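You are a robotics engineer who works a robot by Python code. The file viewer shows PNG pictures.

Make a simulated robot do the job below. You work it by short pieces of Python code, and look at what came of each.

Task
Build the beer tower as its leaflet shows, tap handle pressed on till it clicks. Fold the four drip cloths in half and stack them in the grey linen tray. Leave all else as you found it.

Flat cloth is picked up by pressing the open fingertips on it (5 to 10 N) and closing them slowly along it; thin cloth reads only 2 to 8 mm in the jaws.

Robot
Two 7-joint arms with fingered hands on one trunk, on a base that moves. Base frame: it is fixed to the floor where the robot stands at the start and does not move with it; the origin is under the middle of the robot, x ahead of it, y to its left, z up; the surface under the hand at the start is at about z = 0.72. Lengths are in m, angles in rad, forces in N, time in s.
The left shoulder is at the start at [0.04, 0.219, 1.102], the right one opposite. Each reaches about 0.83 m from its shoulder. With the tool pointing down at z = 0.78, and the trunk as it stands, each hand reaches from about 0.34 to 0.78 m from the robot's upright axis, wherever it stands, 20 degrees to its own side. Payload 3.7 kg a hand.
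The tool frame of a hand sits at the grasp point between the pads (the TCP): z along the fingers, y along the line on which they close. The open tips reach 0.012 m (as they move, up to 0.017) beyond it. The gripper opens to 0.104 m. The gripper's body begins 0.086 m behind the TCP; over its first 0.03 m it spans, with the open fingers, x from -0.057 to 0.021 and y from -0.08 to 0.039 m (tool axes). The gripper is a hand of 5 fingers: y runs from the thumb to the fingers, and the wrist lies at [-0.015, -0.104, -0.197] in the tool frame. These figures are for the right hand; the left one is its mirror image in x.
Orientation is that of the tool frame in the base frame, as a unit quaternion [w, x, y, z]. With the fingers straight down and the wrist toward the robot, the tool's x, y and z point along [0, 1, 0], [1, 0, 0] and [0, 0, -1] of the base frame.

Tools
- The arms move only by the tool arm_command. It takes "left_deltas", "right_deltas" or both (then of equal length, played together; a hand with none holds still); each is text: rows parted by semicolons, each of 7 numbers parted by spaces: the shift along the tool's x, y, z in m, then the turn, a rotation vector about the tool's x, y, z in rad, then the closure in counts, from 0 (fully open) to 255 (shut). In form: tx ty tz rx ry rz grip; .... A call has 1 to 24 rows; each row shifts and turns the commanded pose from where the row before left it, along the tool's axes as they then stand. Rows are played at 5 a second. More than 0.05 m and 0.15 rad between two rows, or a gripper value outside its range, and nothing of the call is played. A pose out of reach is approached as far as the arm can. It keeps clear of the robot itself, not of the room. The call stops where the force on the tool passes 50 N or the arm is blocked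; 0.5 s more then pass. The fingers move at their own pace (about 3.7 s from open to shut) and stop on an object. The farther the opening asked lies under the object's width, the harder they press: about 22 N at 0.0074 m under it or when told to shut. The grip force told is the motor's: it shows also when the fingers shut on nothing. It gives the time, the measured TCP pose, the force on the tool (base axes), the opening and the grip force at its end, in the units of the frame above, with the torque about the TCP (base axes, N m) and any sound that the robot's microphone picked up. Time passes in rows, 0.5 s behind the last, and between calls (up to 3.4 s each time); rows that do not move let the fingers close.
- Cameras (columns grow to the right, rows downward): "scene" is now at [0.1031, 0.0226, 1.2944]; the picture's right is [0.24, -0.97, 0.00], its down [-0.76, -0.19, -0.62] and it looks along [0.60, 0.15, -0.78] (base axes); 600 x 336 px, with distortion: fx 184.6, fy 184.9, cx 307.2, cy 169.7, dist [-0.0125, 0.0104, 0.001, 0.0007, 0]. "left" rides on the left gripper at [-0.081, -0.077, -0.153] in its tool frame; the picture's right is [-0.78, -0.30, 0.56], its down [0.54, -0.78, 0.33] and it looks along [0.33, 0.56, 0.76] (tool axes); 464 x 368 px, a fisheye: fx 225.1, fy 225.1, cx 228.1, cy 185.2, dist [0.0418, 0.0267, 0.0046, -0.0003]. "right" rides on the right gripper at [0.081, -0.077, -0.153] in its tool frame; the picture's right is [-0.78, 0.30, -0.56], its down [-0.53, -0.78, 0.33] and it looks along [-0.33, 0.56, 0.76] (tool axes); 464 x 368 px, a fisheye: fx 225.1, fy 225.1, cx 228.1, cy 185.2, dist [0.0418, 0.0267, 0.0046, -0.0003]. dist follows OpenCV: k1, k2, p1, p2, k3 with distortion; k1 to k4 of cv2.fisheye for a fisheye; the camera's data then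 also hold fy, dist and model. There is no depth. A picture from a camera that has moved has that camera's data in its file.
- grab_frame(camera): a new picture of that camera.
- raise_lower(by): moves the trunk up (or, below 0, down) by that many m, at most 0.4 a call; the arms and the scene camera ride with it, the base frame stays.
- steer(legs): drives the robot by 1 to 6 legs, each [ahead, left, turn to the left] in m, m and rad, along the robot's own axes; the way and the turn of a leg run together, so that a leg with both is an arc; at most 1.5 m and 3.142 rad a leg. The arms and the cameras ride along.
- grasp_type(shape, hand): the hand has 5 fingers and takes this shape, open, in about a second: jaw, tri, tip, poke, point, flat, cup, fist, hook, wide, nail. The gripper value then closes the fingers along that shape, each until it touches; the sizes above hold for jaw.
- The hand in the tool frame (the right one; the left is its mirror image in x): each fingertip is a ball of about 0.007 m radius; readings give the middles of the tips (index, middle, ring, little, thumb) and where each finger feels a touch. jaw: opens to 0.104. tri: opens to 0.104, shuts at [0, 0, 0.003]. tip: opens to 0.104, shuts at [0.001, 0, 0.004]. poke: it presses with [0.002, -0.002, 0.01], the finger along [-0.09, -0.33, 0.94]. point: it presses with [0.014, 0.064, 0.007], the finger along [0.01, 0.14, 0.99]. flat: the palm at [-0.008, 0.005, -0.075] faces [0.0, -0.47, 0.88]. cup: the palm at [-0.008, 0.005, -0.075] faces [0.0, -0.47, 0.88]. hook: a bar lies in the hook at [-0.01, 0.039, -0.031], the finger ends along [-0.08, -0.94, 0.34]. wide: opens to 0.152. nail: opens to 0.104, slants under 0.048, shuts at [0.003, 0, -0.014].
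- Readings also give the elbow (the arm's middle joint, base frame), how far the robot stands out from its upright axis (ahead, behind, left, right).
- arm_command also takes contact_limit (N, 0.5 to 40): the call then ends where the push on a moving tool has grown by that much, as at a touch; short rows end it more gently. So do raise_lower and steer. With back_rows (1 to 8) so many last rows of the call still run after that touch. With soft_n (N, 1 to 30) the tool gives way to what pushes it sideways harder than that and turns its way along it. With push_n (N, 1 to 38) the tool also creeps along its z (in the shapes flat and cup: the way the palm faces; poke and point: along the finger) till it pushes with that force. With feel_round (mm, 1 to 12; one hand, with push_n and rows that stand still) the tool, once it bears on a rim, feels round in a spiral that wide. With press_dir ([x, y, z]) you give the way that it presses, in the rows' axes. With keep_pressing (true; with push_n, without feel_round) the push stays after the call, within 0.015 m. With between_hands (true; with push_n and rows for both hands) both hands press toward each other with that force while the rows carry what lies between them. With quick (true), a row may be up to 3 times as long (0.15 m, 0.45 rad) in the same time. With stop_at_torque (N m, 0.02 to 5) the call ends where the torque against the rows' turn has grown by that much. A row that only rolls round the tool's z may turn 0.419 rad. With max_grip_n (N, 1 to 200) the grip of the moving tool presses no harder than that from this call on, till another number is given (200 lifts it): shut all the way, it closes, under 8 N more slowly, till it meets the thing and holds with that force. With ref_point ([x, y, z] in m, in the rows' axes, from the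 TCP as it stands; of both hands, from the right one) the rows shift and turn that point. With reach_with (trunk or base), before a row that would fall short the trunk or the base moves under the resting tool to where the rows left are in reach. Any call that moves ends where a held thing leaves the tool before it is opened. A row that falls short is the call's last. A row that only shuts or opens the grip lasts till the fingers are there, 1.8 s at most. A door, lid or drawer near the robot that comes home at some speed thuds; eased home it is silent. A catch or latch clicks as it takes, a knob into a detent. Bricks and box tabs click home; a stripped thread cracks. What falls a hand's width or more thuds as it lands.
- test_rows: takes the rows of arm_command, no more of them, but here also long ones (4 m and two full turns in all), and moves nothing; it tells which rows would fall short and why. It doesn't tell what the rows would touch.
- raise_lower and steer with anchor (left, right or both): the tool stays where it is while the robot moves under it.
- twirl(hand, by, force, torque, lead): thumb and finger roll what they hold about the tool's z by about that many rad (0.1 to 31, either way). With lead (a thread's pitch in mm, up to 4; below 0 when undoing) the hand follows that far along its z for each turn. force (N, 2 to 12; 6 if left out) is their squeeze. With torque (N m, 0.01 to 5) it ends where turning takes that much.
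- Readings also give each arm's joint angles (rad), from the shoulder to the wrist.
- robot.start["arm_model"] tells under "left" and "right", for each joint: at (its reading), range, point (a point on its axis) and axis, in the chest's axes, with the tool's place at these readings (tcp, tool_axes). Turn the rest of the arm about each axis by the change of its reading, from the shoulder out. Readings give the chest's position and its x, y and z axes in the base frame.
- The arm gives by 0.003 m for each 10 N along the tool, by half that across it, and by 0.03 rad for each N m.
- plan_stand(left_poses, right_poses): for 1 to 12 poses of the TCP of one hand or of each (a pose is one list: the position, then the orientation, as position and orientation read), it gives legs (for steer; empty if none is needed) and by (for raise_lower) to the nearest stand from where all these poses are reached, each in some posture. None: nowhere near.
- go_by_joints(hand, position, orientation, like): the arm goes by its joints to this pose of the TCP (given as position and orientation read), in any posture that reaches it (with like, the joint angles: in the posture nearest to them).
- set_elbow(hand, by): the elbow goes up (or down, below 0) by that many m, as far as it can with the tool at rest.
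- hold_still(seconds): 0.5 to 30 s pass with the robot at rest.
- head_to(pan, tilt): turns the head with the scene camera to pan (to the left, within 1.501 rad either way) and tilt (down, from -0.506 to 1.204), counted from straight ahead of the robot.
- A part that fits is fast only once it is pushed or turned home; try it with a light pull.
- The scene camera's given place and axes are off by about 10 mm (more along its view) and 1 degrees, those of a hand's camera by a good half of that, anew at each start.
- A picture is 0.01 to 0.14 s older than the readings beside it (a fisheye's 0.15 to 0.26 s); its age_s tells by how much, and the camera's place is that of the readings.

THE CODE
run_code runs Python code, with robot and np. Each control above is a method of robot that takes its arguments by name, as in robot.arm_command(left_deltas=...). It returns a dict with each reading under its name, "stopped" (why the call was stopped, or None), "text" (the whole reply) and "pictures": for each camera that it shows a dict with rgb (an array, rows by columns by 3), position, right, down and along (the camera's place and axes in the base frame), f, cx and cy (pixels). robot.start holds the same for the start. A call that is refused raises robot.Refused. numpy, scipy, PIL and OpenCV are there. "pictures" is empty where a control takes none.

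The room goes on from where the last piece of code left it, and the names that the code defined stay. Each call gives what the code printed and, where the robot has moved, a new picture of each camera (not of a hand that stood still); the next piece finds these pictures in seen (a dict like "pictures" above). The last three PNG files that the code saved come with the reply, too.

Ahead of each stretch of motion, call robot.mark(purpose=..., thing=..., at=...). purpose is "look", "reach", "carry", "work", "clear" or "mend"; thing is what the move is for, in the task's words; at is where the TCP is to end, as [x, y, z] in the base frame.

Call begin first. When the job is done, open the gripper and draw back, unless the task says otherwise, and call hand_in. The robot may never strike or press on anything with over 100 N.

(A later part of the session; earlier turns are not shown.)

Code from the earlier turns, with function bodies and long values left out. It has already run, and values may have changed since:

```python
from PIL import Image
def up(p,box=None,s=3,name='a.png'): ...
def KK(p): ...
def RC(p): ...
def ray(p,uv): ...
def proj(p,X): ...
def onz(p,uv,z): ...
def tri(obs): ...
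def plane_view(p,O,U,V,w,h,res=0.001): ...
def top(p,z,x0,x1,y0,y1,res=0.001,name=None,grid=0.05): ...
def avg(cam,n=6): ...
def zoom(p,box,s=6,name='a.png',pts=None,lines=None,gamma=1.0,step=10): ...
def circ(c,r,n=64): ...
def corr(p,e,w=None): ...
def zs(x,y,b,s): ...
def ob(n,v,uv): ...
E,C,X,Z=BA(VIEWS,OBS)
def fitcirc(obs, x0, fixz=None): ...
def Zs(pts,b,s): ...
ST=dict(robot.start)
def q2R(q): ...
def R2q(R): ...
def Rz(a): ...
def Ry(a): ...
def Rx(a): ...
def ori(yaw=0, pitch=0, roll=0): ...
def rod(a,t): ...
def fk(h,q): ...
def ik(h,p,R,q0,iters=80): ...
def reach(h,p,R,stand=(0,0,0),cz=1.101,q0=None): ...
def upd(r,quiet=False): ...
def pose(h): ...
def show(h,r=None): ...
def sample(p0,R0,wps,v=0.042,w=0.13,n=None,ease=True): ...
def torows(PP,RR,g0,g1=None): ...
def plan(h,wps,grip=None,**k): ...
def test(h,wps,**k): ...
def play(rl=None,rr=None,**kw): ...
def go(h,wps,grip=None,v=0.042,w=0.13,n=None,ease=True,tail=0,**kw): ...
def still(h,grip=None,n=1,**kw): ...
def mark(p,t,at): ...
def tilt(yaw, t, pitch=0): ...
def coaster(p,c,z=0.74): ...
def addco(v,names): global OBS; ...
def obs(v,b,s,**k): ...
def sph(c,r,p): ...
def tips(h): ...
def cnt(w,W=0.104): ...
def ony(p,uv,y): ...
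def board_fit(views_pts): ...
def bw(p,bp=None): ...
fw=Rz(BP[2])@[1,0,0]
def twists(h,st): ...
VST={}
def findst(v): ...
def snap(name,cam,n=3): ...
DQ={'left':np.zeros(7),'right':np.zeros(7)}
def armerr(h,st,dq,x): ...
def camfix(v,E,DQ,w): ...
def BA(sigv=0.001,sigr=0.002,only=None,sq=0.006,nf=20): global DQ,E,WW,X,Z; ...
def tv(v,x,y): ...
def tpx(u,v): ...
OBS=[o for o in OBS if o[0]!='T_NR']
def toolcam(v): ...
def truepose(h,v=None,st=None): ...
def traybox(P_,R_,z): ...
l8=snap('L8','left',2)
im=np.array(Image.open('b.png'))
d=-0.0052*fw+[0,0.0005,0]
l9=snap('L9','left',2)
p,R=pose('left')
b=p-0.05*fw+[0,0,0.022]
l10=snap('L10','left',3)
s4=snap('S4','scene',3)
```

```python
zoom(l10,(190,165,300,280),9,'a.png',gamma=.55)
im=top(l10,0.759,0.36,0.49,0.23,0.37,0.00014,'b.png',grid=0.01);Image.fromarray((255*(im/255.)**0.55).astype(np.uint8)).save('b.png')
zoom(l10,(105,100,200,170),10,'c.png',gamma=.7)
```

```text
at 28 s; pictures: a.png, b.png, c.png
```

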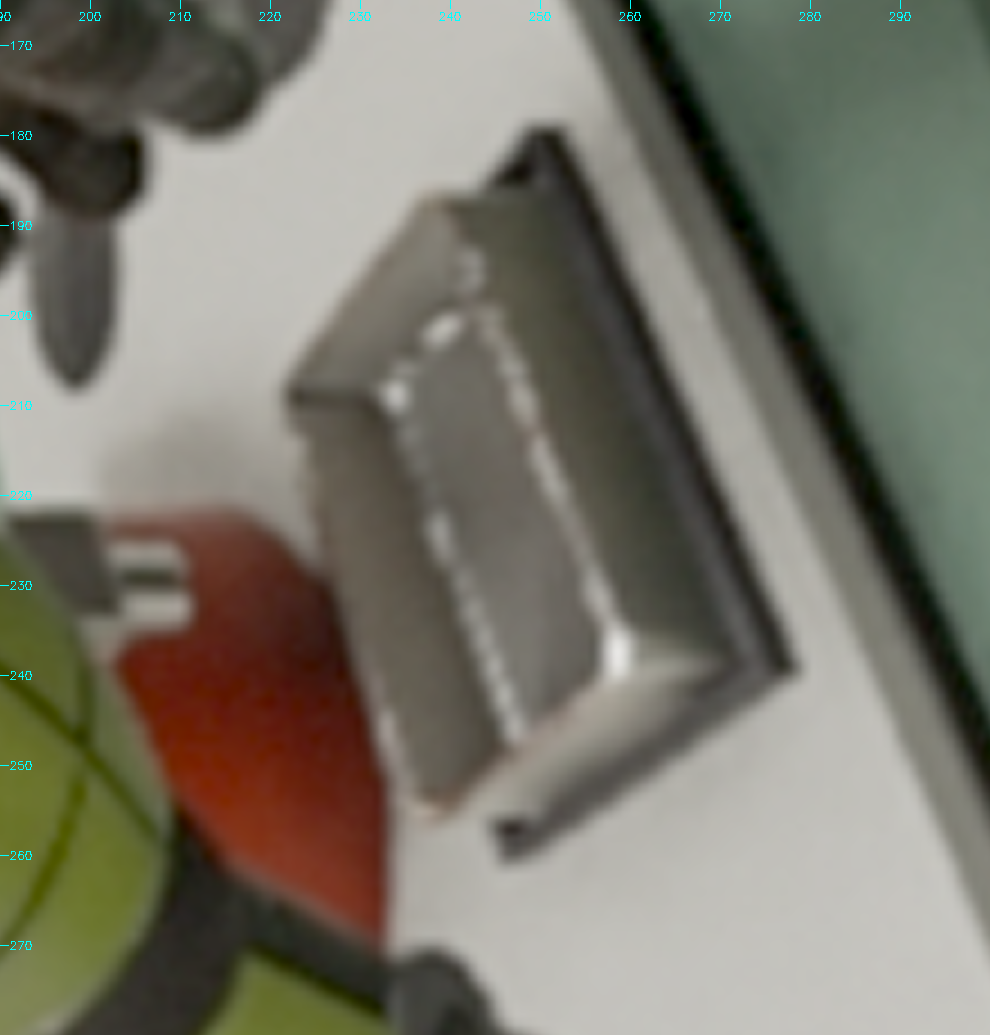

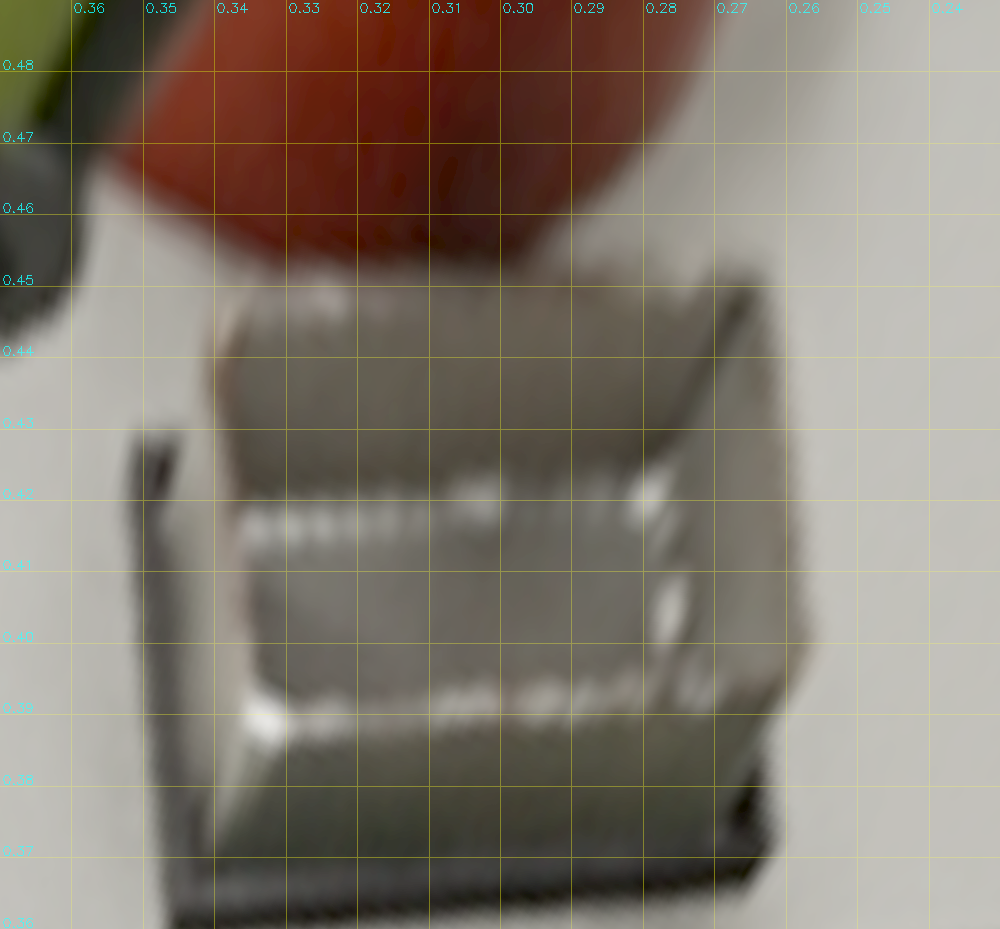

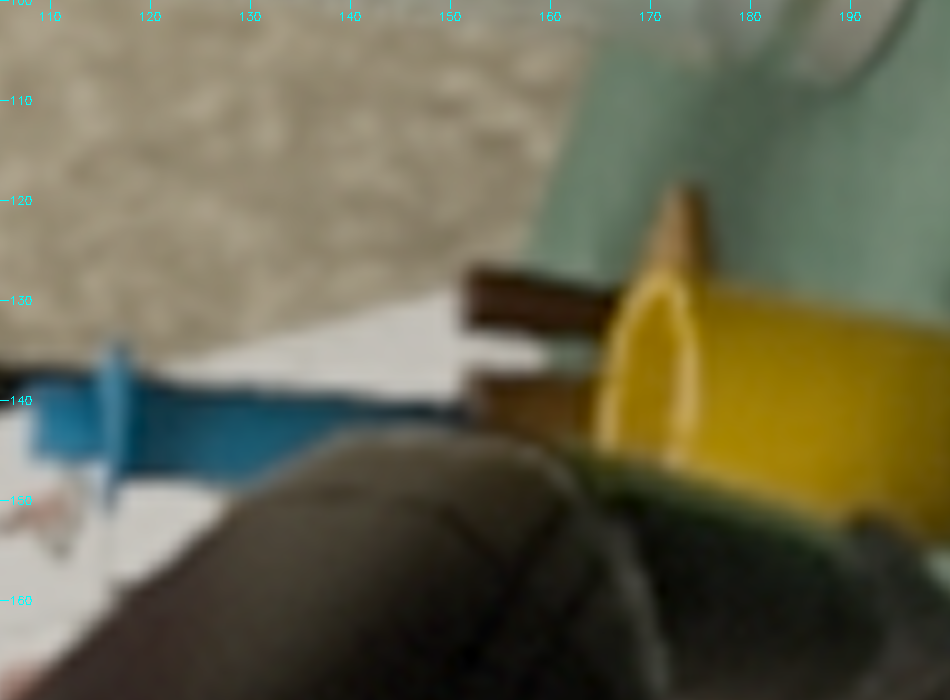

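```python
print('handle top',tri([(l10,(152,129.8)),(C['R0'],(152.8,170.5))]),'core top',tri([(l10,(108,142.3)),(C['R0'],(201.7,105.8))]),'flange',tri([(l10,(116.2,142.5)),(C['R0'],(194.3,114.3))]))
print('handle foot',onz(C['R0'],(145.5,182),0.726))
def handpts(h,op=0.104):
    S=[];y=op/2+0.007
    for x,z in[(.006,.003),(-.011,.004),(-.028,0),(-.043,-.014)]:
        a=np.array([x,y,z]);m=np.array([x,max(y,0.035)+0.006,-0.04]);k=np.array([x,0.03,-0.088])
        for t in np.linspace(0,1,4): S.append((*(a+(m-a)*t),.009));S.append((*(m+(k-m)*t),.011))
    a=np.array([0,-y,.002]);m=np.array([0,-max(y,.03),-.05]);k=np.array([0,-.045,-.1])
    for t in np.linspace(0,1,4): S.append((*(a+(m-a)*t),.01));S.append((*(m+(k-m)*t),.013+.009*t))
    for x in(-.038,-.018,.002):
        for t in np.linspace(0,1,4): S.append((x,.015-.075*t,-.098-.055*t,.02))
    S+=[(-.015,-.071,-.153,.038),(-.015,-.104,-.197,.047),(.085,-.083,-.162,.025),(.05,-.09,-.175,.015)]
    S=np.array(S)
    if h=='left': S[:,0]*=-1
    return S
TC=bw([0.5413,0.3443,0])[:2];print(TC)
OB={'tube':(.5047,-.100,.051,.72,.912),'core':(.733,-.094,.018,.72,.914),'flange':(.733,-.094,.028,.885,.895),'holder':(.733,-.094,.031,.72,.765),
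'cupA':(.5166,.0806,.03,.72,.796),'cupB':(.3727,-.0525,.03,.72,.796),'cupC':(.456,-.2247,.03,.72,.796),'cupD':(.966,.69,.03,.72,.796),
'base':(*TC,.06,.72,.866),'lid':(.845,.679,.047,.72,.78),'collar':(.86,.53,.055,.72,.749),'table':(0.7,0.5,9,0,.72)}
for i,d in enumerate((.065,.08,.095,.104)): OB['tap%d'%i]=(*(TC-d*fw[:2]),.012,.785,.824 if i!=2 else .838)
def clear_pts(S,skip=()):
    out={}
    for n,(x,y,r,z0,z1) in OB.items():
        if n in skip: continue
        if n=='table':
            m=S[:,0]>0.30
            if m.any(): out[n]=(S[m,2]-S[m,3]-z1).min()
            continue
        dr=np.hypot(S[:,0]-x,S[:,1]-y)-r;dz=np.maximum(S[:,2]-z1,z0-S[:,2])
        d=np.where((dr<0)&(dz<0),np.maximum(dr,dz),np.hypot(np.maximum(dr,0),np.maximum(dz,0)))-S[:,3];out[n]=d.min()
    # leaflet
    m=(S[:,1]<.17+S[:,3])&(S[:,2]<.99+S[:,3])
    if m.any(): out['leaflet']=((0.825+(S[m,2]-.72)*0.55-S[m,0])*0.87-S[m,3]).min()
    out['wall']=(S[:,1]+0.42-S[:,3]).min()
    return out
def check(h,wps,op=None,skip=(),held=None,start=None,thr=0.03,stand=None,**k):
    p0,R0_=pose(h) if start is None else start[:2];q=np.array(ST[h+'_joint angles']) if start is None else start[2]
    PP,RR=sample(p0,R0_,wps,v=0.02,w=0.08,ease=False);HP=handpts(h,ST[h+'_opening'] if op is None else op)
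    cp=np.array(ST['chest position']);Rc=np.array(ST['chest axes']).T
    if stand is not None: cp=np.array([stand[0],stand[1],stand[3]]);Rc=Rz(stand[2])
    best={};worst=0
    for i,(p,R) in enumerate(zip(PP,RR)):
        q,e=ik(h,Rc.T@(p-cp),Rc.T@R,q,30 if i else 80);worst=max(worst,e);pts=fk(h,q)[2]@Rc.T+cp
        d,w=armerr(h,{h+'_joint angles':q,'chest axes':Rc.T,'chest position':cp},DQ[h],p)
        sets={'hand':np.c_[p+d+HP[:,:3]@R.T,HP[:,3]],'arm':np.array([(*(pts[3]+(pts[5]-pts[3])*t),.06-.013*t) for t in np.linspace(0,1,8)]+[(*(pts[1]+(pts[3]-pts[1])*t),.06) for t in np.linspace(0,1,6)])}
        if held is not None: sets['held']=np.c_[p+d+held[:,:3]@R.T,held[:,3]]
        for part,S in sets.items():
            for n,c in clear_pts(S,skip).items():
                if c<best.get((part,n),(9,))[0]: best[(part,n)]=(c,i)
    print(h,'n',len(PP)-1,'ik err',round(worst,4),'q',q.round(2),'elbow',pts[3].round(3),{a+'-'+b:(round(float(c),3),i) for (a,b),(c,i) in best.items() if c<thr})
    return PP[-1],RR[-1],q
def okrows(rl,rr):
    a={}
    def squeeze(rows):
        return rows
    for h,rows in(('left',rl),('right',rr)):
        if rows: a[h+'_deltas']=';'.join(rows[:24])
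    t=robot.test_rows(**a)['text']
    if 'every row is in reach' not in t: raise RuntimeError(t)
def go(h,wps,grip=None,v=0.042,w=0.13,n=None,ease=True,tail=0,**kw):
    rows=plan(h,wps,grip,v=v,w=w,n=n,ease=ease);rows+=['0 0 0 0 0 0 '+rows[-1].split()[-1]]*tail
    if 'reach_with' not in kw: okrows(*((rows,None) if h=='left' else (None,rows)))
    r=play(**{'rl' if h=='left' else 'rr':rows},**kw);show(h,r);return r
def go2(wl,wr,gl=None,gr=None,v=0.042,w=0.13,tail=0,**kw):
    n=max(len(plan('left',wl,v=v,w=w)),len(plan('right',wr,v=v,w=w)))
    rl=plan('left',wl,gl,n=n,v=v,w=w);rr=plan('right',wr,gr,n=n,v=v,w=w)
    rl+=['0 0 0 0 0 0 '+rl[-1].split()[-1]]*tail;rr+=['0 0 0 0 0 0 '+rr[-1].split()[-1]]*tail
    okrows(rl,rr);r=play(rl,rr,**kw);show('left');show('right',r);return r
hp=np.array([0.668,-0.093,0.765])
for yaw in(-50,-60,-70,-80):
    e=check('right',[((0.64,0.0,0.99),ori(yaw*.7)),((0.655,-0.07,0.86),ori(yaw)),(hp,ori(yaw))],op=0.05)
```

```text
handle top (array([ 0.6655, -0.0949,  0.7887]), [0.0023, 0.0023]) core top (array([ 0.7366, -0.0963,  0.9135]), [0.0014, 0.0014]) flange (array([ 0.7365, -0.0964,  0.8885]), [0.0025, 0.0025])
handle foot [ 0.6698 -0.0955  0.726 ]
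[0.5393 0.3132]
right n 21 ik err 0.0001 q [ 1.06  0.62 -1.48  1.14  0.58 -1.2   1.68] elbow [ 0.347 -0.148  1.071] {'hand-tube': (0.029, 21), 'hand-core': (0.014, 21), 'hand-flange': (0.007, 17), 'hand-holder': (0.004, 21), 'arm-tube': (0.022, 21)}
right n 22 ik err 0.0001 q [ 1.1   0.56 -1.52  1.06  0.63 -1.28  1.81] elbow [ 0.36  -0.132  1.074] {'hand-core': (0.019, 22), 'hand-flange': (0.011, 21), 'hand-holder': (0.01, 22)}
right n 24 ik err 0.0001 q [ 1.12  0.49 -1.56  0.95  0.7  -1.35  1.92] elbow [ 0.372 -0.112  1.076] {'hand-core': (0.021, 24), 'hand-flange': (0.013, 23), 'hand-holder': (0.016, 24)}
right n 25 ik err 0.0001 q [ 1.15  0.42 -1.59  0.82  0.78 -1.41  2.02] elbow [ 0.384 -0.089  1.079] {'hand-core': (0.024, 25), 'hand-flange': (0.016, 24), 'hand-holder': (0.021, 25)}
at 28 s; pictures: none, as the robot has not moved
```

```python
def camat(h,p,R):
    t=toolcam('L4' if h=='left' else 'R1');q=dict(t);q['position']=np.array(p)+R@t['position']
    for k in('right','down','along'): q[k]=R@t[k]
    return q
PIN=np.r_[TC-0.097*fw[:2],0.83];print(PIN)
lp=((0.55,0.52,0.87),ori(-65));print(proj(camat('left',*lp),[PIN,PIN+[0,0,.05],np.r_[TC,.866]]))
wl=[((0.355,0.42,0.85),tilt(-76,20)),((0.44,0.51,0.87),tilt(-70,8)),lp]
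check('left',wl)
hp=np.array([0.667,-0.095,0.772]);Rh=ori(-70)
wr=[((0.63,0.0,0.99),ori(-48)),(hp+[-0.012,0.0,0.06],Rh)]
e=check('right',wr,op=0.06)
e=check('right',[(hp,Rh)],op=0.05,start=e)
e=check('right',[(hp+[-0.004,0,0.05],Rh),((0.62,0.02,0.93),ori(-45)),((0.47,0.20,0.94),ori(0)),(PIN+[0,0,0.075],ori(10)),(PIN+[0,0,0.037],ori(10))],op=0.02,start=e,held=np.array([[0,0,z,.01] for z in(0,.02,.036)]))
```

```text
[0.4427 0.304  0.83  ]
[[323.8583  48.4989]
 [311.4175  15.535 ]
 [243.2009  59.6288]]
left n 17 ik err 0.0157 q [ 0.62  0.93 -0.62  1.57  1.53 -1.21 -0.84] elbow [0.239 0.706 1.05 ] {}
right n 20 ik err 0.0001 q [ 1.29  0.63 -1.66  1.22  0.81 -1.48  1.98] elbow [ 0.369 -0.149  1.123] {'hand-flange': (0.027, 19)}
right n 4 ik err 0.0 q [ 1.12  0.51 -1.53  0.98  0.69 -1.37  1.92] elbow [ 0.37  -0.117  1.078] {'hand-core': (0.023, 4), 'hand-flange': (0.015, 4), 'hand-holder': (0.018, 4)}
right n 30 ik err 0.0 q [ 1.35  0.14 -1.86  1.99  0.6  -1.51  1.82] elbow [ 0.419 -0.005  1.127] {'hand-core': (0.023, 0), 'hand-flange': (0.014, 1), 'hand-holder': (0.017, 0), 'hand-base': (0.007, 30), 'hand-tap2': (0.018, 30), 'held-holder': (0.025, 0), 'held-base': (0.026, 30), 'held-table': (0.007, 0), 'held-tap0': (0.01, 30), 'held-tap1': (-0.002, 30), 'held-tap2': (-0.017, 30), 'held-tap3': (-0.003, 30)}
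at 28 s; pictures: none, as the robot has not moved
```

```python
mark('reach','tap handle',hp)
r=go2(wl,wr,gl=0,gr=cnt(0.06))
r4=snap('R4','right',3);l11=snap('L11','left',3)
hc=np.array([0.667,-0.095,0.787])
zoom(r4,(150,120,330,320),5,'a.png',gamma=.6,lines=[circ(hc,.0095),circ([*hc[:2],.726],.0075)])
zoom(l11,(200,0,400,140),6,'b.png',gamma=.7,pts=proj(l11,[PIN]),lines=[circ([*TC,.866],.059)])
```

```text
Traceback (most recent call last):
  File "code38", line 3, in <module>
    r=go2(wl,wr,gl=0,gr=cnt(0.06))
  File "code36", line 69, in go2
    okrows(rl,rr);r=play(rl,rr,**kw);show('left');show('right',r);return r
    ~~~~~~^^^^^^^
  File "code36", line 60, in okrows
    if 'every row is in reach' not in t: raise RuntimeError(t)
                                         ^^^^^^^^^^^^^^^^^^^^^
RuntimeError: left hand would fall short: row 1 (row 1: joint 4 at its end (1 is at the shoulder); short by 0.008 m and 0.017 rad; another posture of the arm reaches the last pose; with reach_with the robot looks for a place from which the rows are in reach)
left fingertips at the last pose, as now bent (base frame): [[0.567, 0.468, 0.866], [0.583, 0.474, 0.866], [0.598, 0.482, 0.87], [0.611, 0.489, 0.889], [0.525, 0.572, 0.869]]
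right fingertips at the last pose, as now bent (base frame): [[0.679, -0.148, 0.83], [0.663, -0.154, 0.829], [0.647, -0.16, 0.833], [0.632, -0.163, 0.852], [0.633, -0.04, 0.831]]
at 28 s; pictures: scene
```

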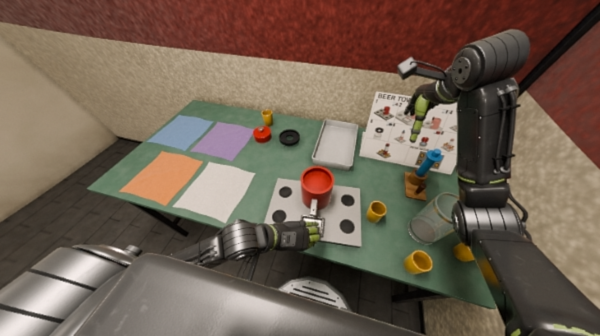

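```python
wl=[((0.345,0.37,0.84),tilt(-80,14)),((0.37,0.46,0.845),tilt(-74,4)),((0.45,0.52,0.86),ori(-68)),lp]
check('left',wl)
r=go2(wl,wr,gl=0,gr=cnt(0.06))
r4=snap('R4','right',3);l11=snap('L11','left',3)
hc=np.array([0.667,-0.095,0.787])
zoom(r4,(150,120,330,320),5,'a.png',gamma=.6,lines=[circ(hc,.0095),circ([*hc[:2],.726],.0075)])
zoom(l11,(200,0,400,140),6,'b.png',gamma=.7,pts=proj(l11,[PIN]),lines=[circ([*TC,.866],.059)])
```

```text
left n 18 ik err 0.0076 q [ 0.61  0.92 -0.6   1.57  1.52 -1.22 -0.85] elbow [0.239 0.705 1.047] {}
left p [0.5494 0.5209 0.87  ] F [0.2, -0.9, 0.5] T [0.16, 0.03, -0.01] open 0.0955 gf 0.1 elbow [0.235, 0.6949, 1.0271] q [0.543, 0.86, -0.463, 1.59, 1.44, -1.307, -0.834] t 32.0
right p [ 0.6543 -0.0949  0.833 ] F [-1.4, 1.1, 0.1] T [-0.15, -0.18, -0.02] open 0.06 gf 0.0 elbow [0.333, -0.116, 1.0211] q [0.841, 0.496, -0.796, 1.232, 0.209, -1.703, 1.602] t 32.0
    left joints allow a turn about the tool's z of: [2.443, -2.793]
    right joints allow a turn about the tool's z of: [0.873, -2.618]
at 33 s; pictures: scene, right, left, a.png, b.png
```

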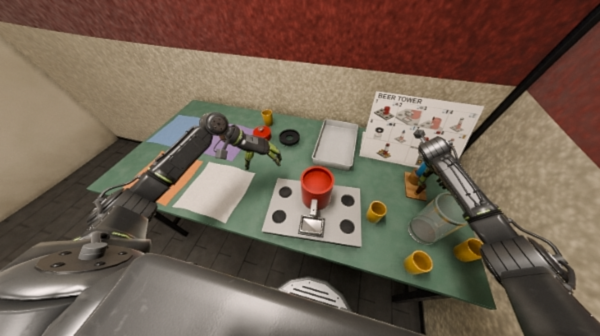

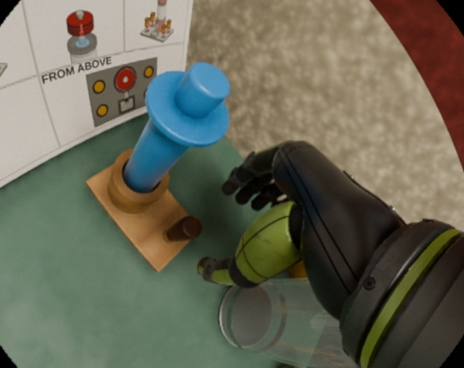

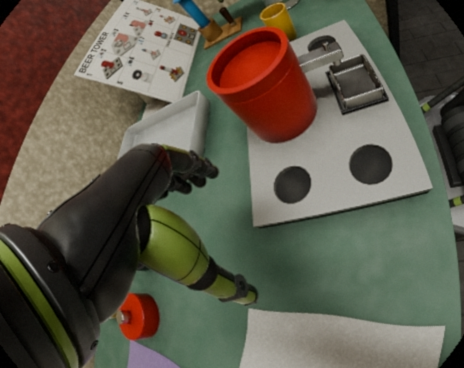

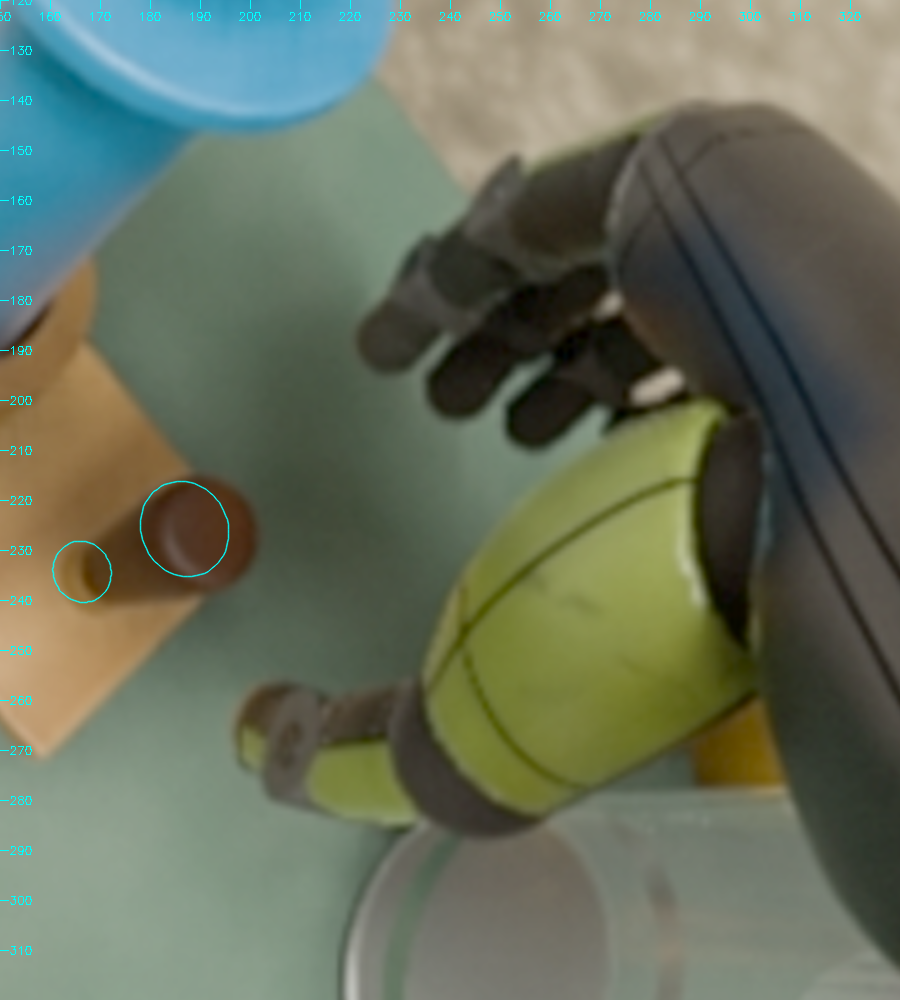

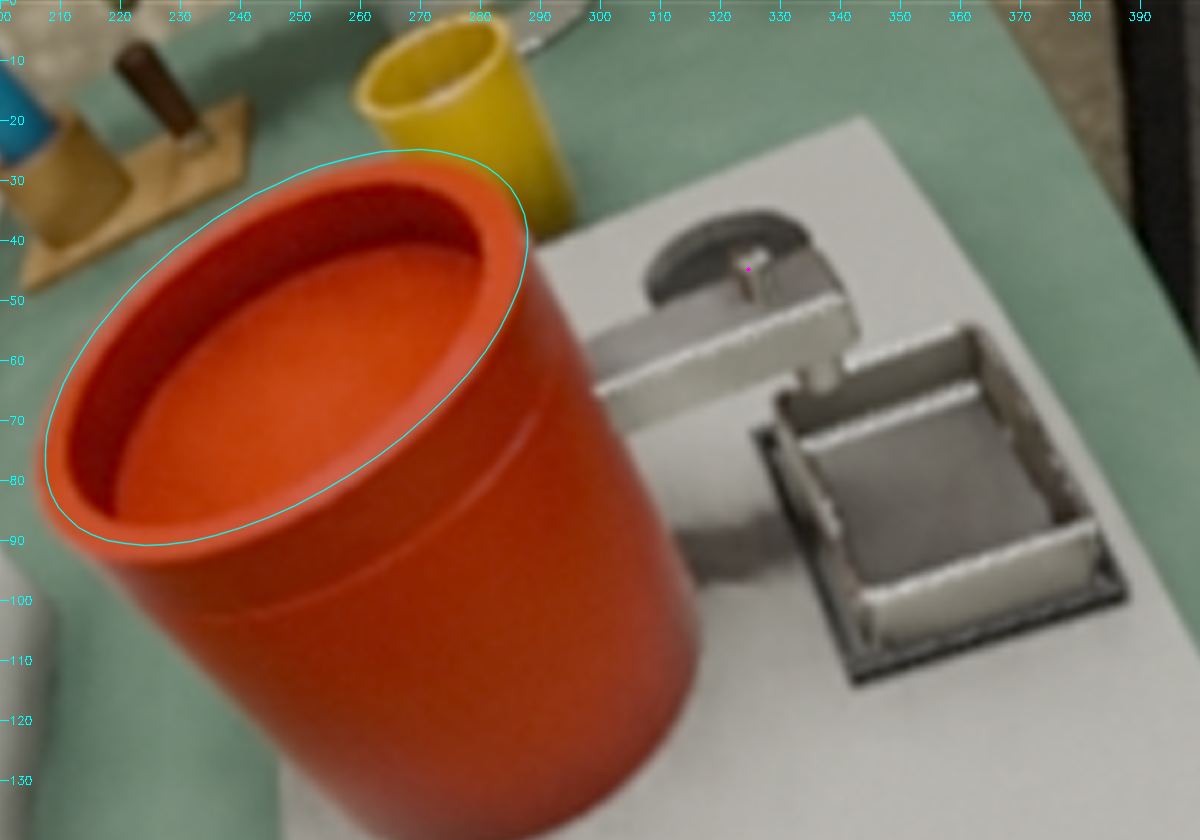

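```python
XP=np.array(list(X.values()))
zoom(r4,(60,0,260,280),4.5,'a.png',gamma=.8,pts=proj(r4,XP))
zoom(l11,(70,0,464,368),3.2,'b.png',gamma=.8,pts=proj(l11,XP))
zoom(l11,(300,30,350,70),20,'c.png',gamma=.8)
print(ST['left_fingertips'],ST['right_fingertips'])
```

```text
[[-0.0067, 0.0583, 0.0028], [0.011, 0.0589, 0.0044], [0.0275, 0.0597, -0.0001], [0.0435, 0.0567, -0.0192], [0.0, -0.0607, 0.0011]] [[0.0057, 0.0368, 0.0036], [-0.0119, 0.0371, 0.0041], [-0.0276, 0.038, -0.0005], [-0.0422, 0.0397, -0.0122], [-0.0002, -0.0377, 0.0032]]
at 33 s; pictures: a.png, b.png, c.png
```

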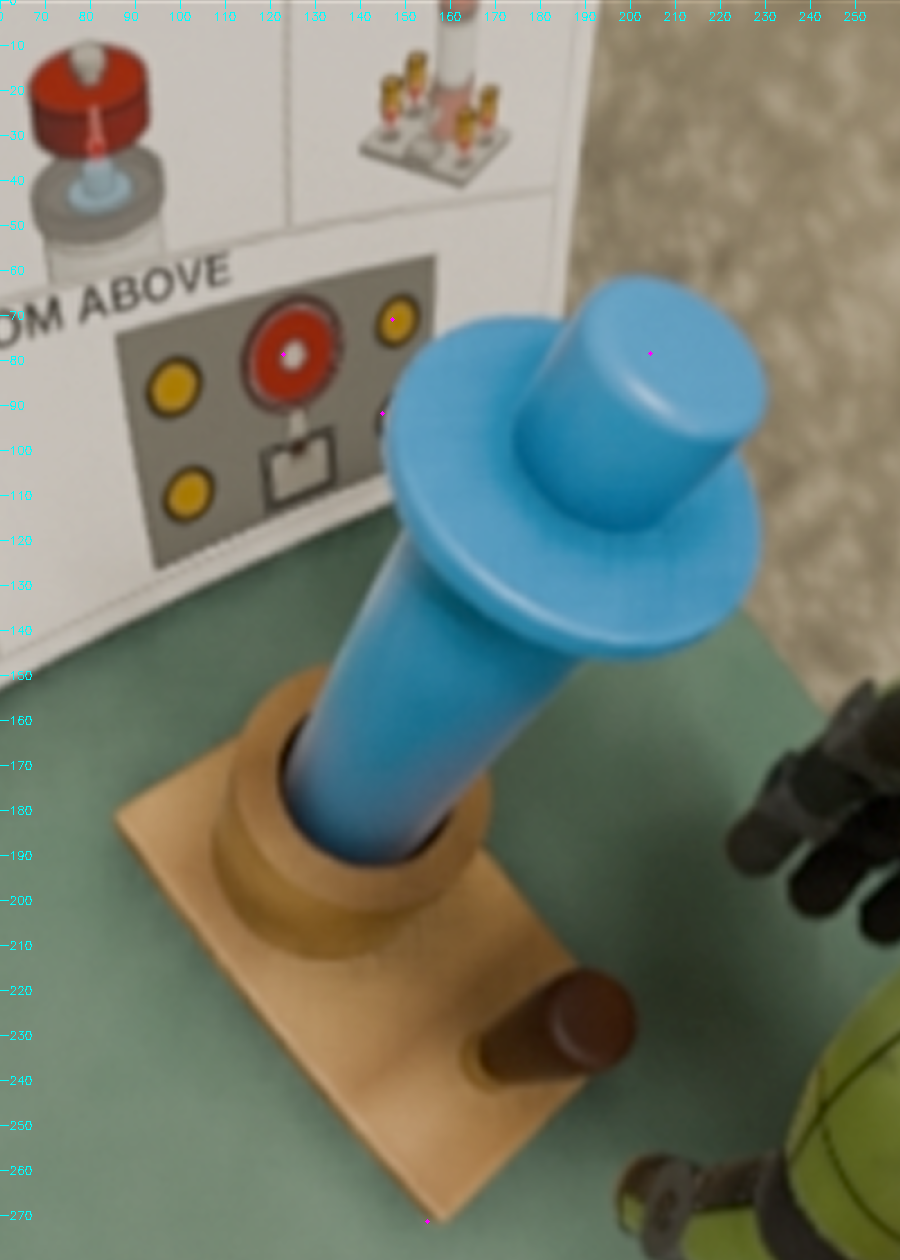

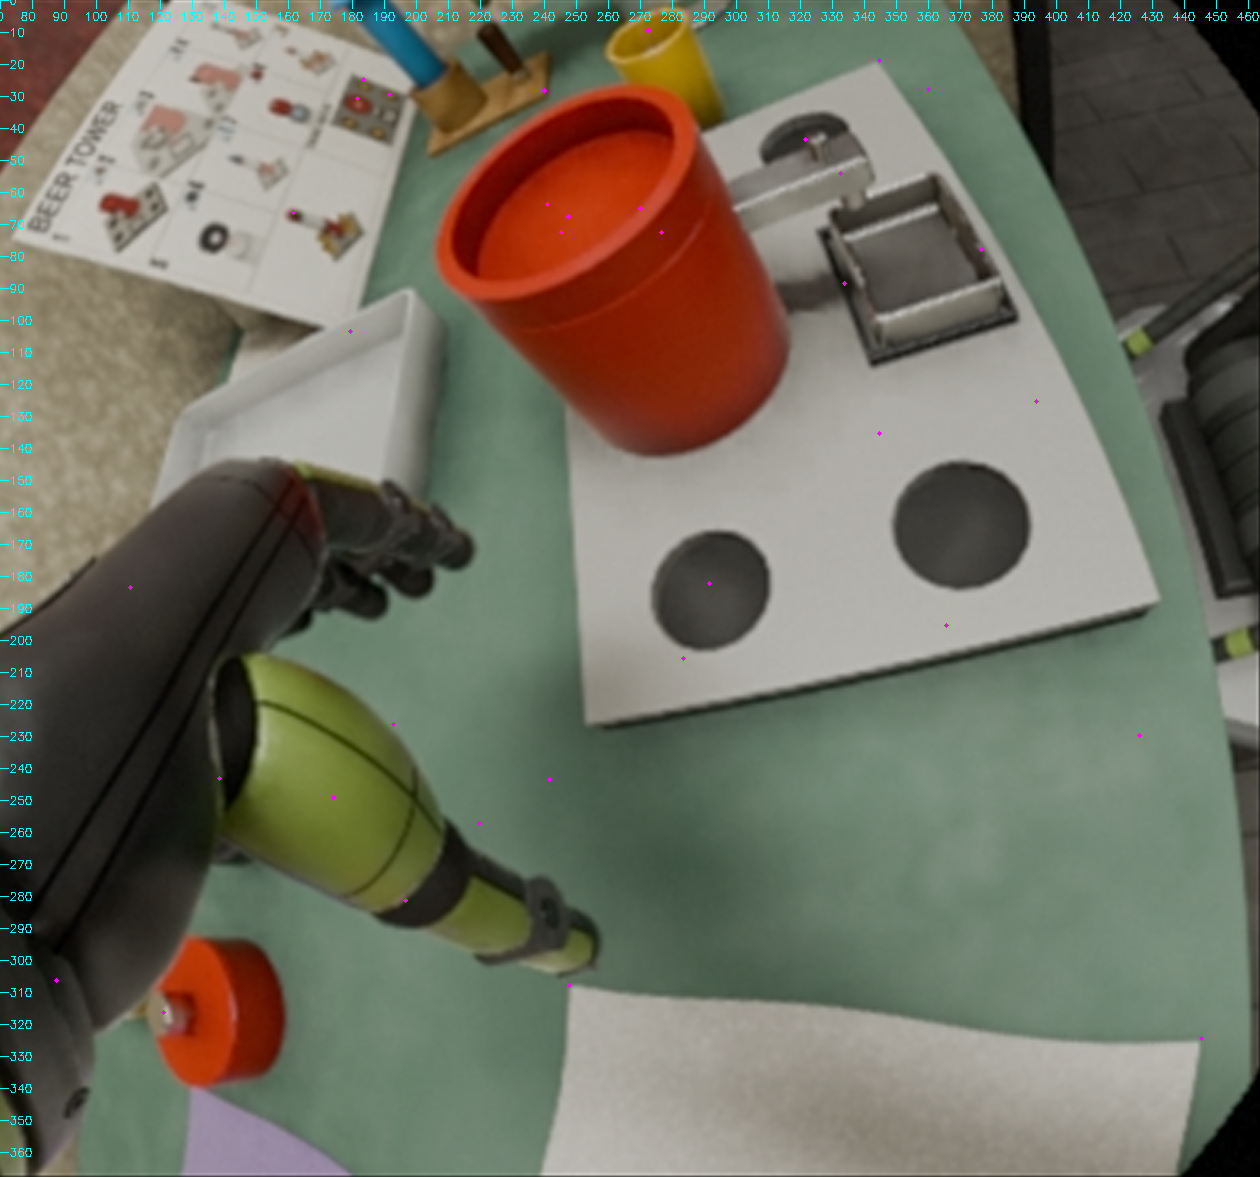

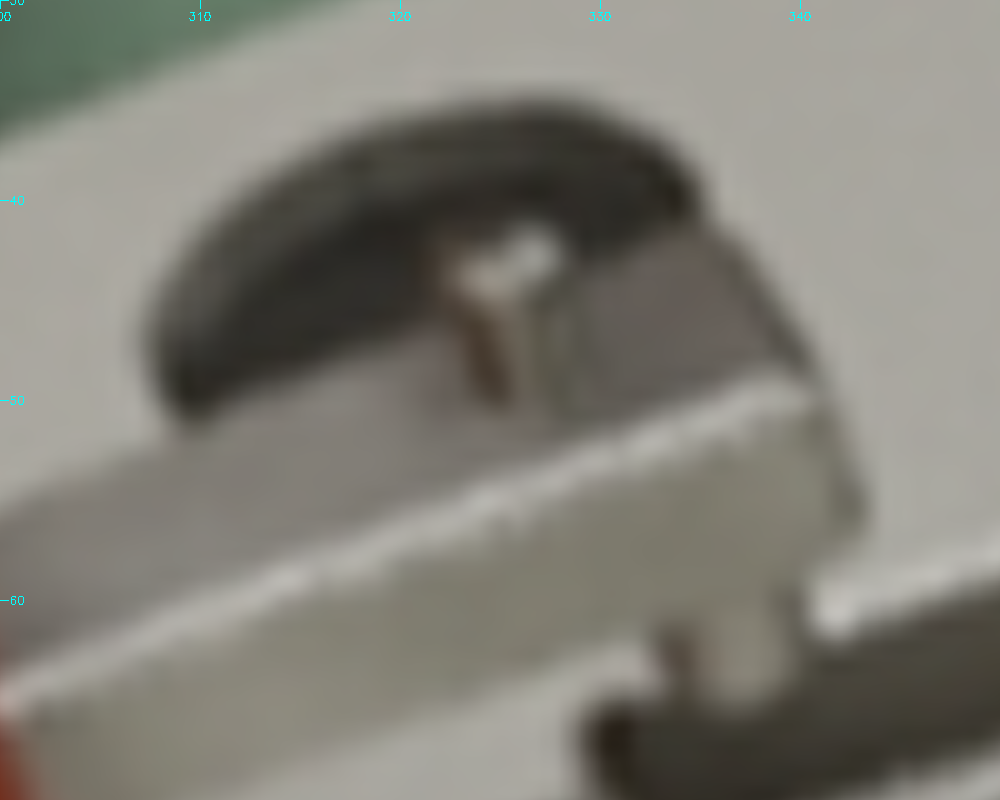

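```python
obs('R4',(60,0),4.5,leafRed=(293,354),leafY1=(397,321),coreTop=(674,357),standNL=(445,1223),standFL=(114,818),handleTop=(592,1018))
obs('R0',(120,90),9,standFL=(316,411),handleTop=(296,725))
ob('handleTop','L10',(152,129.8));ob('coreTop','L10',(108,142.3));ob('B_2_nr','L10',zs(489,461,(130,20),5));ob('cupB','L10',zs(274,138,(130,20),5));ob('cupC','L10',zs(188,130,(130,20),5));ob('cupA','L10',zs(200,595,(130,20),5))
obs('L11',(70,0),3.2,B_2_nr=(875,62),B_2_nl=(1160,600),B_2_fl=(585,724),T_w_fr=(571,985),T_w_nr=(1200,1041),leafTop=(297,216),leafRed=(358,106),cupA=(648,34),lidk=(168,1016),standFL=(428,152))
ob('handleTop','L11',zs(128,48,(200,0),6))
for n,g in dict(fl=(.533,.442),nl=(.424,.432)).items(): ob('B_2_c_'+n,'L11',coaster(C['L11'],g,.738)[0])
for n,g in dict(fl=(.533,.442),nl=(.424,.432),nr=(.448,.175),fr=(.557,.185)).items():
    if n!='nl': ob('B_2_c_'+n,'S4',coaster(C['S4'],g,.738)[0])
    if n in('fl','nl'): ob('B_2_c_'+n,'L10',coaster(C['L10'],g,.738)[0])
ob('B_2_nl','L10',(331.5,349));ob('B_2_fl','L10',(229,354))
OBS=[o for o in OBS if not(o[0]=='B_2_c_nr' and o[1] in('L5','L6'))]
ob('pinTop','L11',(324.7,42.8));ob('pinTop','S4',(313.2,209.4))
BA(only=['B_2','handle','core','pin','stand','cup'])
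l11=C['L11'];r4=C['R4']
print(fitcirc([(l11,Zs([(38,480),(110,320),(250,205),(400,152),(500,185),(530,250),(490,350),(330,490),(165,562),(70,535)],(200,0),6)),(C['S4'],Zs([(352,190),(400,92),(520,50),(650,100),(690,195),(640,290),(520,337),(400,290)],(265,160),10))],[.539,.313,.864,.059]))
print('base inner',fitcirc([(l11,Zs([(66,465),(130,335),(260,228),(385,182),(462,205),(485,260),(450,335),(320,455),(165,527),(90,510)],(200,0),6)),(C['S4'],Zs([(375,190),(415,108),(520,70),(632,112),(668,195),(625,277),(520,315),(415,277)],(265,160),10))],[.539,.313,.864,.05]))
print('handle',fitcirc([(r4,Zs([(548,1015),(590,967),(637,1020),(597,1069)],(60,0),4.5))],[.667,-.095,.787,.01],X['handleTop'][2]))
print(truepose('right','R4')[0]-VST['R4']['right_position'])
```

```text
cost 59.6 Z [0.7205 0.74   0.7439] stands [[-0.0006, -0.0009, 0.0013], [0.0, 0.0, -0.0]]
scene [ 0.0071 -0.0017 -0.0196 -0.0101 -0.0017  0.0056]
left [ 0.0017 -0.0005 -0.0015 -0.0037  0.0048  0.0103]
right [ 0.006  -0.0006  0.0024 -0.0065 -0.0005 -0.0057]
{'left': array([ 0.0001,  0.0028,  0.0081, -0.0077,  0.0042, -0.0066, -0.0028]), 'right': array([ 0.0021,  0.0004,  0.0001,  0.0026, -0.001 , -0.0033, -0.0029])}
S1 [-0.0001 -0.     -0.      0.      0.0003 -0.0001]
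L1 [ 0.0006 -0.0002 -0.0003 -0.001   0.0005  0.0007]
R1 [-0.0006  0.0002  0.0005  0.0005  0.0007 -0.001 ]
L2 [-0.0001 -0.     -0.0003  0.0003  0.0008 -0.0003]
L3 [-0.      0.     -0.0006 -0.0001  0.0002  0.0002]
L5 [-0.0003  0.0002  0.      0.     -0.0007  0.0014]
S3 [ 0.     -0.0001 -0.0001 -0.0003  0.0001 -0.0001]
R3 [ 0.0004 -0.0008 -0.0001 -0.0016 -0.0009  0.0007]
L6 [ 0.0003 -0.0003 -0.0002  0.0014  0.0005  0.0001]
L10 [ 0.0002  0.0014 -0.0001 -0.0012 -0.      0.0011]
S4 [ 0.0001 -0.0001 -0.     -0.0002 -0.0001 -0.0001]
R4 [ 0.0002  0.0004 -0.0003  0.0004 -0.0004  0.0003]
L11 [-0.0005  0.      0.0005  0.0002 -0.0012 -0.002 ]
cupA [0.5158 0.0799 0.798 ] [('S0', 0.1), ('L0', 0.3), ('R0', 0.5), ('S1', 0.2), ('R1', 0.9), ('L5', 0.4), ('L10', 1.7), ('L11', 0.3)]
cupD [0.9648 0.6876 0.7951] [('S0', 0.3), ('L0', 0.4), ('S1', 0.4), ('R1', 0.3), ('L1', 0.3)]
cupB [ 0.3723 -0.0525  0.7982] [('S0', 0.6), ('R0', 0.2), ('L5', 0.1), ('L6', 0.2), ('L10', 0.2)]
cupC [ 0.4548 -0.2243  0.7958] [('S0', 0.4), ('R0', 0.2), ('L6', 0.3), ('L10', 0.4)]
coreTop [ 0.7357 -0.0953  0.9159] [('S0', 0.3), ('R0', 0.3), ('L6', 0.2), ('R4', 0.0), ('L10', 0.2)]
standNL [ 0.6424 -0.0548  0.727 ] [('S0', 0.3), ('R0', 0.4), ('R1', 0.5), ('R4', 0.2)]
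B_2_c_fl [0.533  0.4427 0.7398] [('S3', 0.1), ('L5', 0.2), ('L11', 0.1), ('S4', 0.1), ('L10', 0.1)]
B_2_c_fr [0.5568 0.1847 0.74  ] [('S3', 0.1), ('R3', 0.0), ('S4', 0.0)]
B_2_c_nr [0.4473 0.1749 0.7401] [('S3', 0.1), ('R3', 0.1), ('S4', 0.1)]
B_2_c_nl [0.4234 0.4328 0.7401] [('L5', 0.1), ('L11', 0.1), ('L10', 0.2)]
B_2_fl [0.5931 0.4987 0.7402] [('S3', 0.3), ('L11', 0.2), ('L10', 0.2)]
B_2_fr [0.6261 0.1399 0.74  ] [('S3', 0.2), ('R3', 0.1)]
B_2_nr [0.3871 0.1185 0.7398] [('S3', 0.2), ('R3', 0.3), ('L5', 0.1), ('L6', 0.4), ('L10', 0.0), ('L11', 0.7)]
B_2_nl [0.3542 0.4772 0.7404] [('L5', 0.2), ('L11', 0.4), ('L10', 0.1)]
standFL [ 0.7748 -0.0569  0.7276] [('R4', 0.2), ('R0', 0.3), ('L11', 0.2)]
handleTop [ 0.6646 -0.0944  0.7928] [('R4', 0.1), ('R0', 0.2), ('L10', 0.5), ('L11', 0.6)]
pinTop [0.4403 0.3012 0.8343] [('L11', 0.2), ('S4', 0.7)]
(array([0.5397, 0.3121, 0.8676, 0.0602]), 0.56)
base inner (array([0.5409, 0.3115, 0.8669, 0.0512]), 0.92)
handle (array([ 0.6645, -0.0947,  0.7928,  0.0109]), 0.27)
[0.0006 0.0005 0.0014]
at 33 s; pictures: none, as the robot has not moved
```

```python
def told(h,p,R=None,v=None):
    # command that puts the true tool at p,R (offset as it is now)
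    P_,R_=truepose(h,v);P0,R0_=pose(h) if v is None else (np.array(VST[v][h+'_position']),q2R(VST[v][h+'_orientation']))
    return (np.array(p)-(P_-P0), None if R is None else R0_@R_.T@R)
g=told('right',np.array([0.6646,-0.0946,0.7815])+0.0025*Rh[:,0],Rh,'R4')
check('right',[g],op=0.055)
mark('reach','tap handle',g[0])
r=go('right',[(g[0]+[-0.001,0,0.022],g[1]),g],grip=cnt(0.048),v=0.018)
r=still('right',cnt(0.008),2,max_grip_n=24)
print(ST['right_fingertips'])
r5=snap('R5','right',3);PGH=truepose('right','R5')
zoom(r5,(170,170,290,290),8,'a.png',gamma=.55,lines=[circ([.6646,-.0946,.7928],.011),circ([.6646,-.0946,.727],.007)])
```

```text
right n 3 ik err 0.0 q [ 0.86  0.44 -0.91  1.02  0.24 -1.52  1.67] elbow [ 0.344 -0.1    1.019] {'hand-core': (0.023, 3), 'hand-flange': (0.013, 3), 'hand-holder': (0.021, 3)}
right p [ 0.6659 -0.0941  0.7807] F [-1.4, 1.0, 0.1] T [-0.13, -0.17, -0.02] open 0.0473 gf 0.1 elbow [0.3359, -0.0938, 1.01] q [0.822, 0.421, -0.812, 1.038, 0.162, -1.538, 1.628] t 34.9
    right joints allow a turn about the tool's z of: [0.524, -2.269]
right p [ 0.6658 -0.094   0.7806] F [-1.4, 1.8, 0.0] T [-0.16, -0.21, -0.02] open 0.015 gf 21.9 elbow [0.3359, -0.0938, 1.01] q [0.822, 0.421, -0.812, 1.038, 0.162, -1.538, 1.628] t 36.5
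    left_mean force: [0.23, -0.84, 0.24]
    right_mean force: [-1.49, 1.39, 0.2]
    right_touch: [[0.0036, 0.0133, 0.0031], [-0.0082, 0.0104, 0.0024], -, -, [0.0001, -0.0098, 0.0018]]
    right joints allow a turn about the tool's z of: [0.524, -2.269]
[[0.0057, 0.0168, 0.0049], [-0.0101, 0.0132, 0.0025], [-0.0265, 0.0098, 0.001], [-0.0432, 0.0106, -0.0126], [0.0002, -0.0146, 0.0021]]
at 37 s; pictures: scene, right, a.png
```

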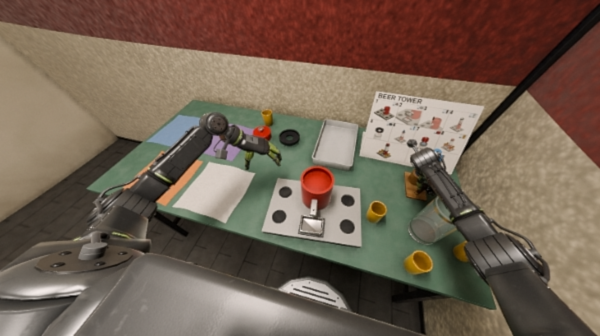

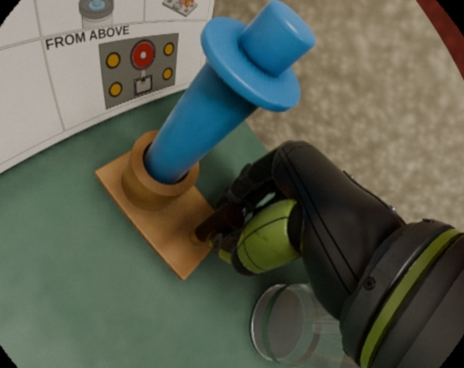

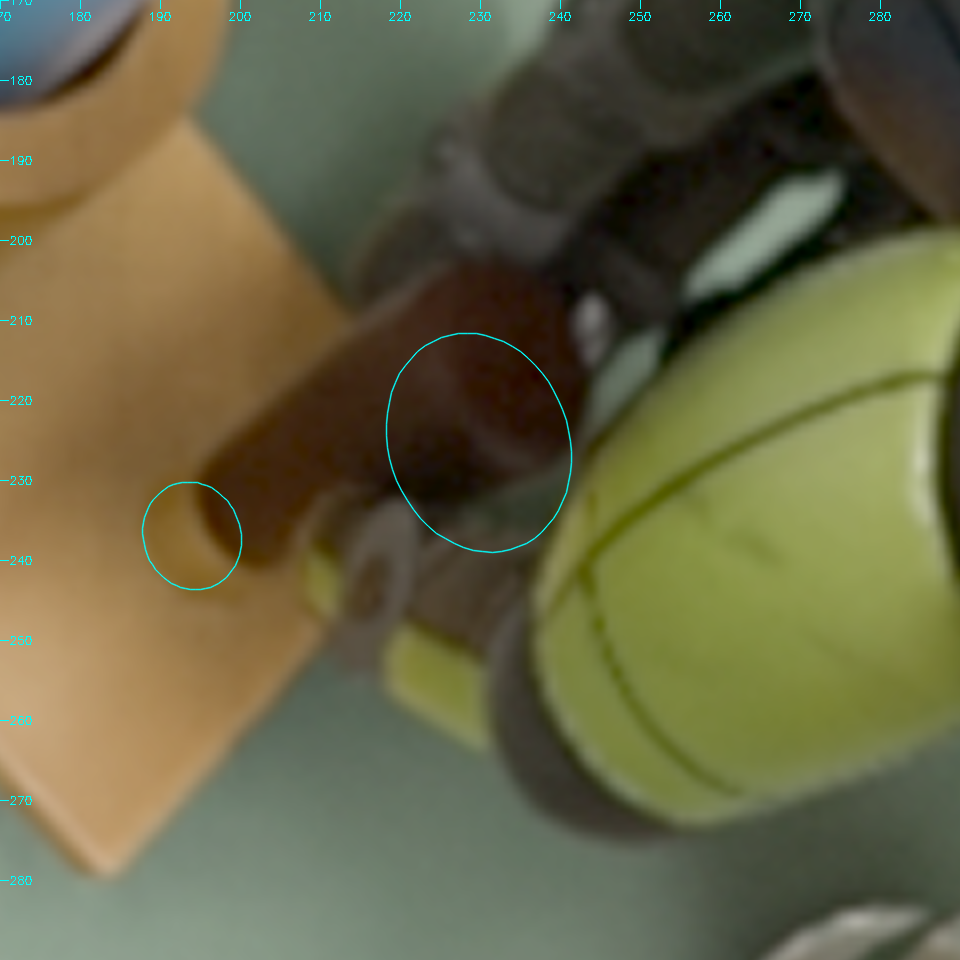

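```python
t5=toolcam('R5')
for z in(-.008,-.011,-.014): print(z,onz(t5,(233,215.5),z))
print(onz(t5,(195,236.5),.054),onz(t5,(201,234),.044))
PIN=X['pinTop'].copy()
p,R=pose('right');Ri=ori(10)
wp=[(p+[-0.002,0,0.03],None),(p+[-0.02,0.04,0.11],ori(-60)),((0.56,0.10,0.935),ori(-25)),((0.46,0.25,0.935),ori(5)),(PIN+[0,0,0.075],Ri)]
check('right',wp,held=np.array([[0,0,z,.01] for z in(0,.02,.045)]))
mark('carry','tap handle',PIN+[0,0,.044])
r=go('right',wp)
r6=snap('R6','right',3);l12=snap('L12','left',3);s5=snap('S5','scene',3)
zoom(r6,(140,170,290,300),7,'a.png',gamma=.6,pts=proj(r6,[PIN,PIN-[0,0,.011]]))
zoom(l12,(280,0,360,70),14,'b.png',gamma=.7,pts=proj(l12,[PIN]))
zoom(s5,(280,170,350,240),14,'c.png',gamma=.7,pts=proj(s5,[PIN]))
```

```text
-0.008 [-0.0027  0.0101 -0.008 ]
-0.011 [-0.0011  0.0084 -0.011 ]
-0.014 [ 0.0005  0.0067 -0.014 ]
[-0.0023  0.0003  0.054 ] [-0.0034  0.0022  0.044 ]
right n 28 ik err 0.0 q [ 1.5   0.14 -1.84  2.06  0.74 -1.53  1.86] elbow [ 0.428 -0.004  1.171] {'hand-core': (0.024, 0), 'hand-flange': (0.014, 0), 'hand-holder': (0.021, 0), 'arm-tube': (0.027, 0), 'held-holder': (0.025, 0), 'held-base': (0.029, 27), 'held-table': (0.007, 0), 'held-tap2': (0.017, 28)}
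right p [0.4404 0.3012 0.9105] F [0.3, -0.1, 0.2] T [0.02, 0.06, 0.05] open 0.0118 gf 16.0 elbow [0.3581, -0.007, 1.0041] q [0.88, 0.152, -1.312, 2.068, 0.309, -1.864, 1.29] t 40.8
    right_touch: [[0.0045, 0.0124, 0.0043], [-0.0077, 0.0087, 0.0034], -, -, [-0.0001, -0.0111, 0.0028]]
    right joints allow a turn about the tool's z of: [0.175, -4.363]
at 42 s; pictures: scene, right, a.png, b.png, c.png
```

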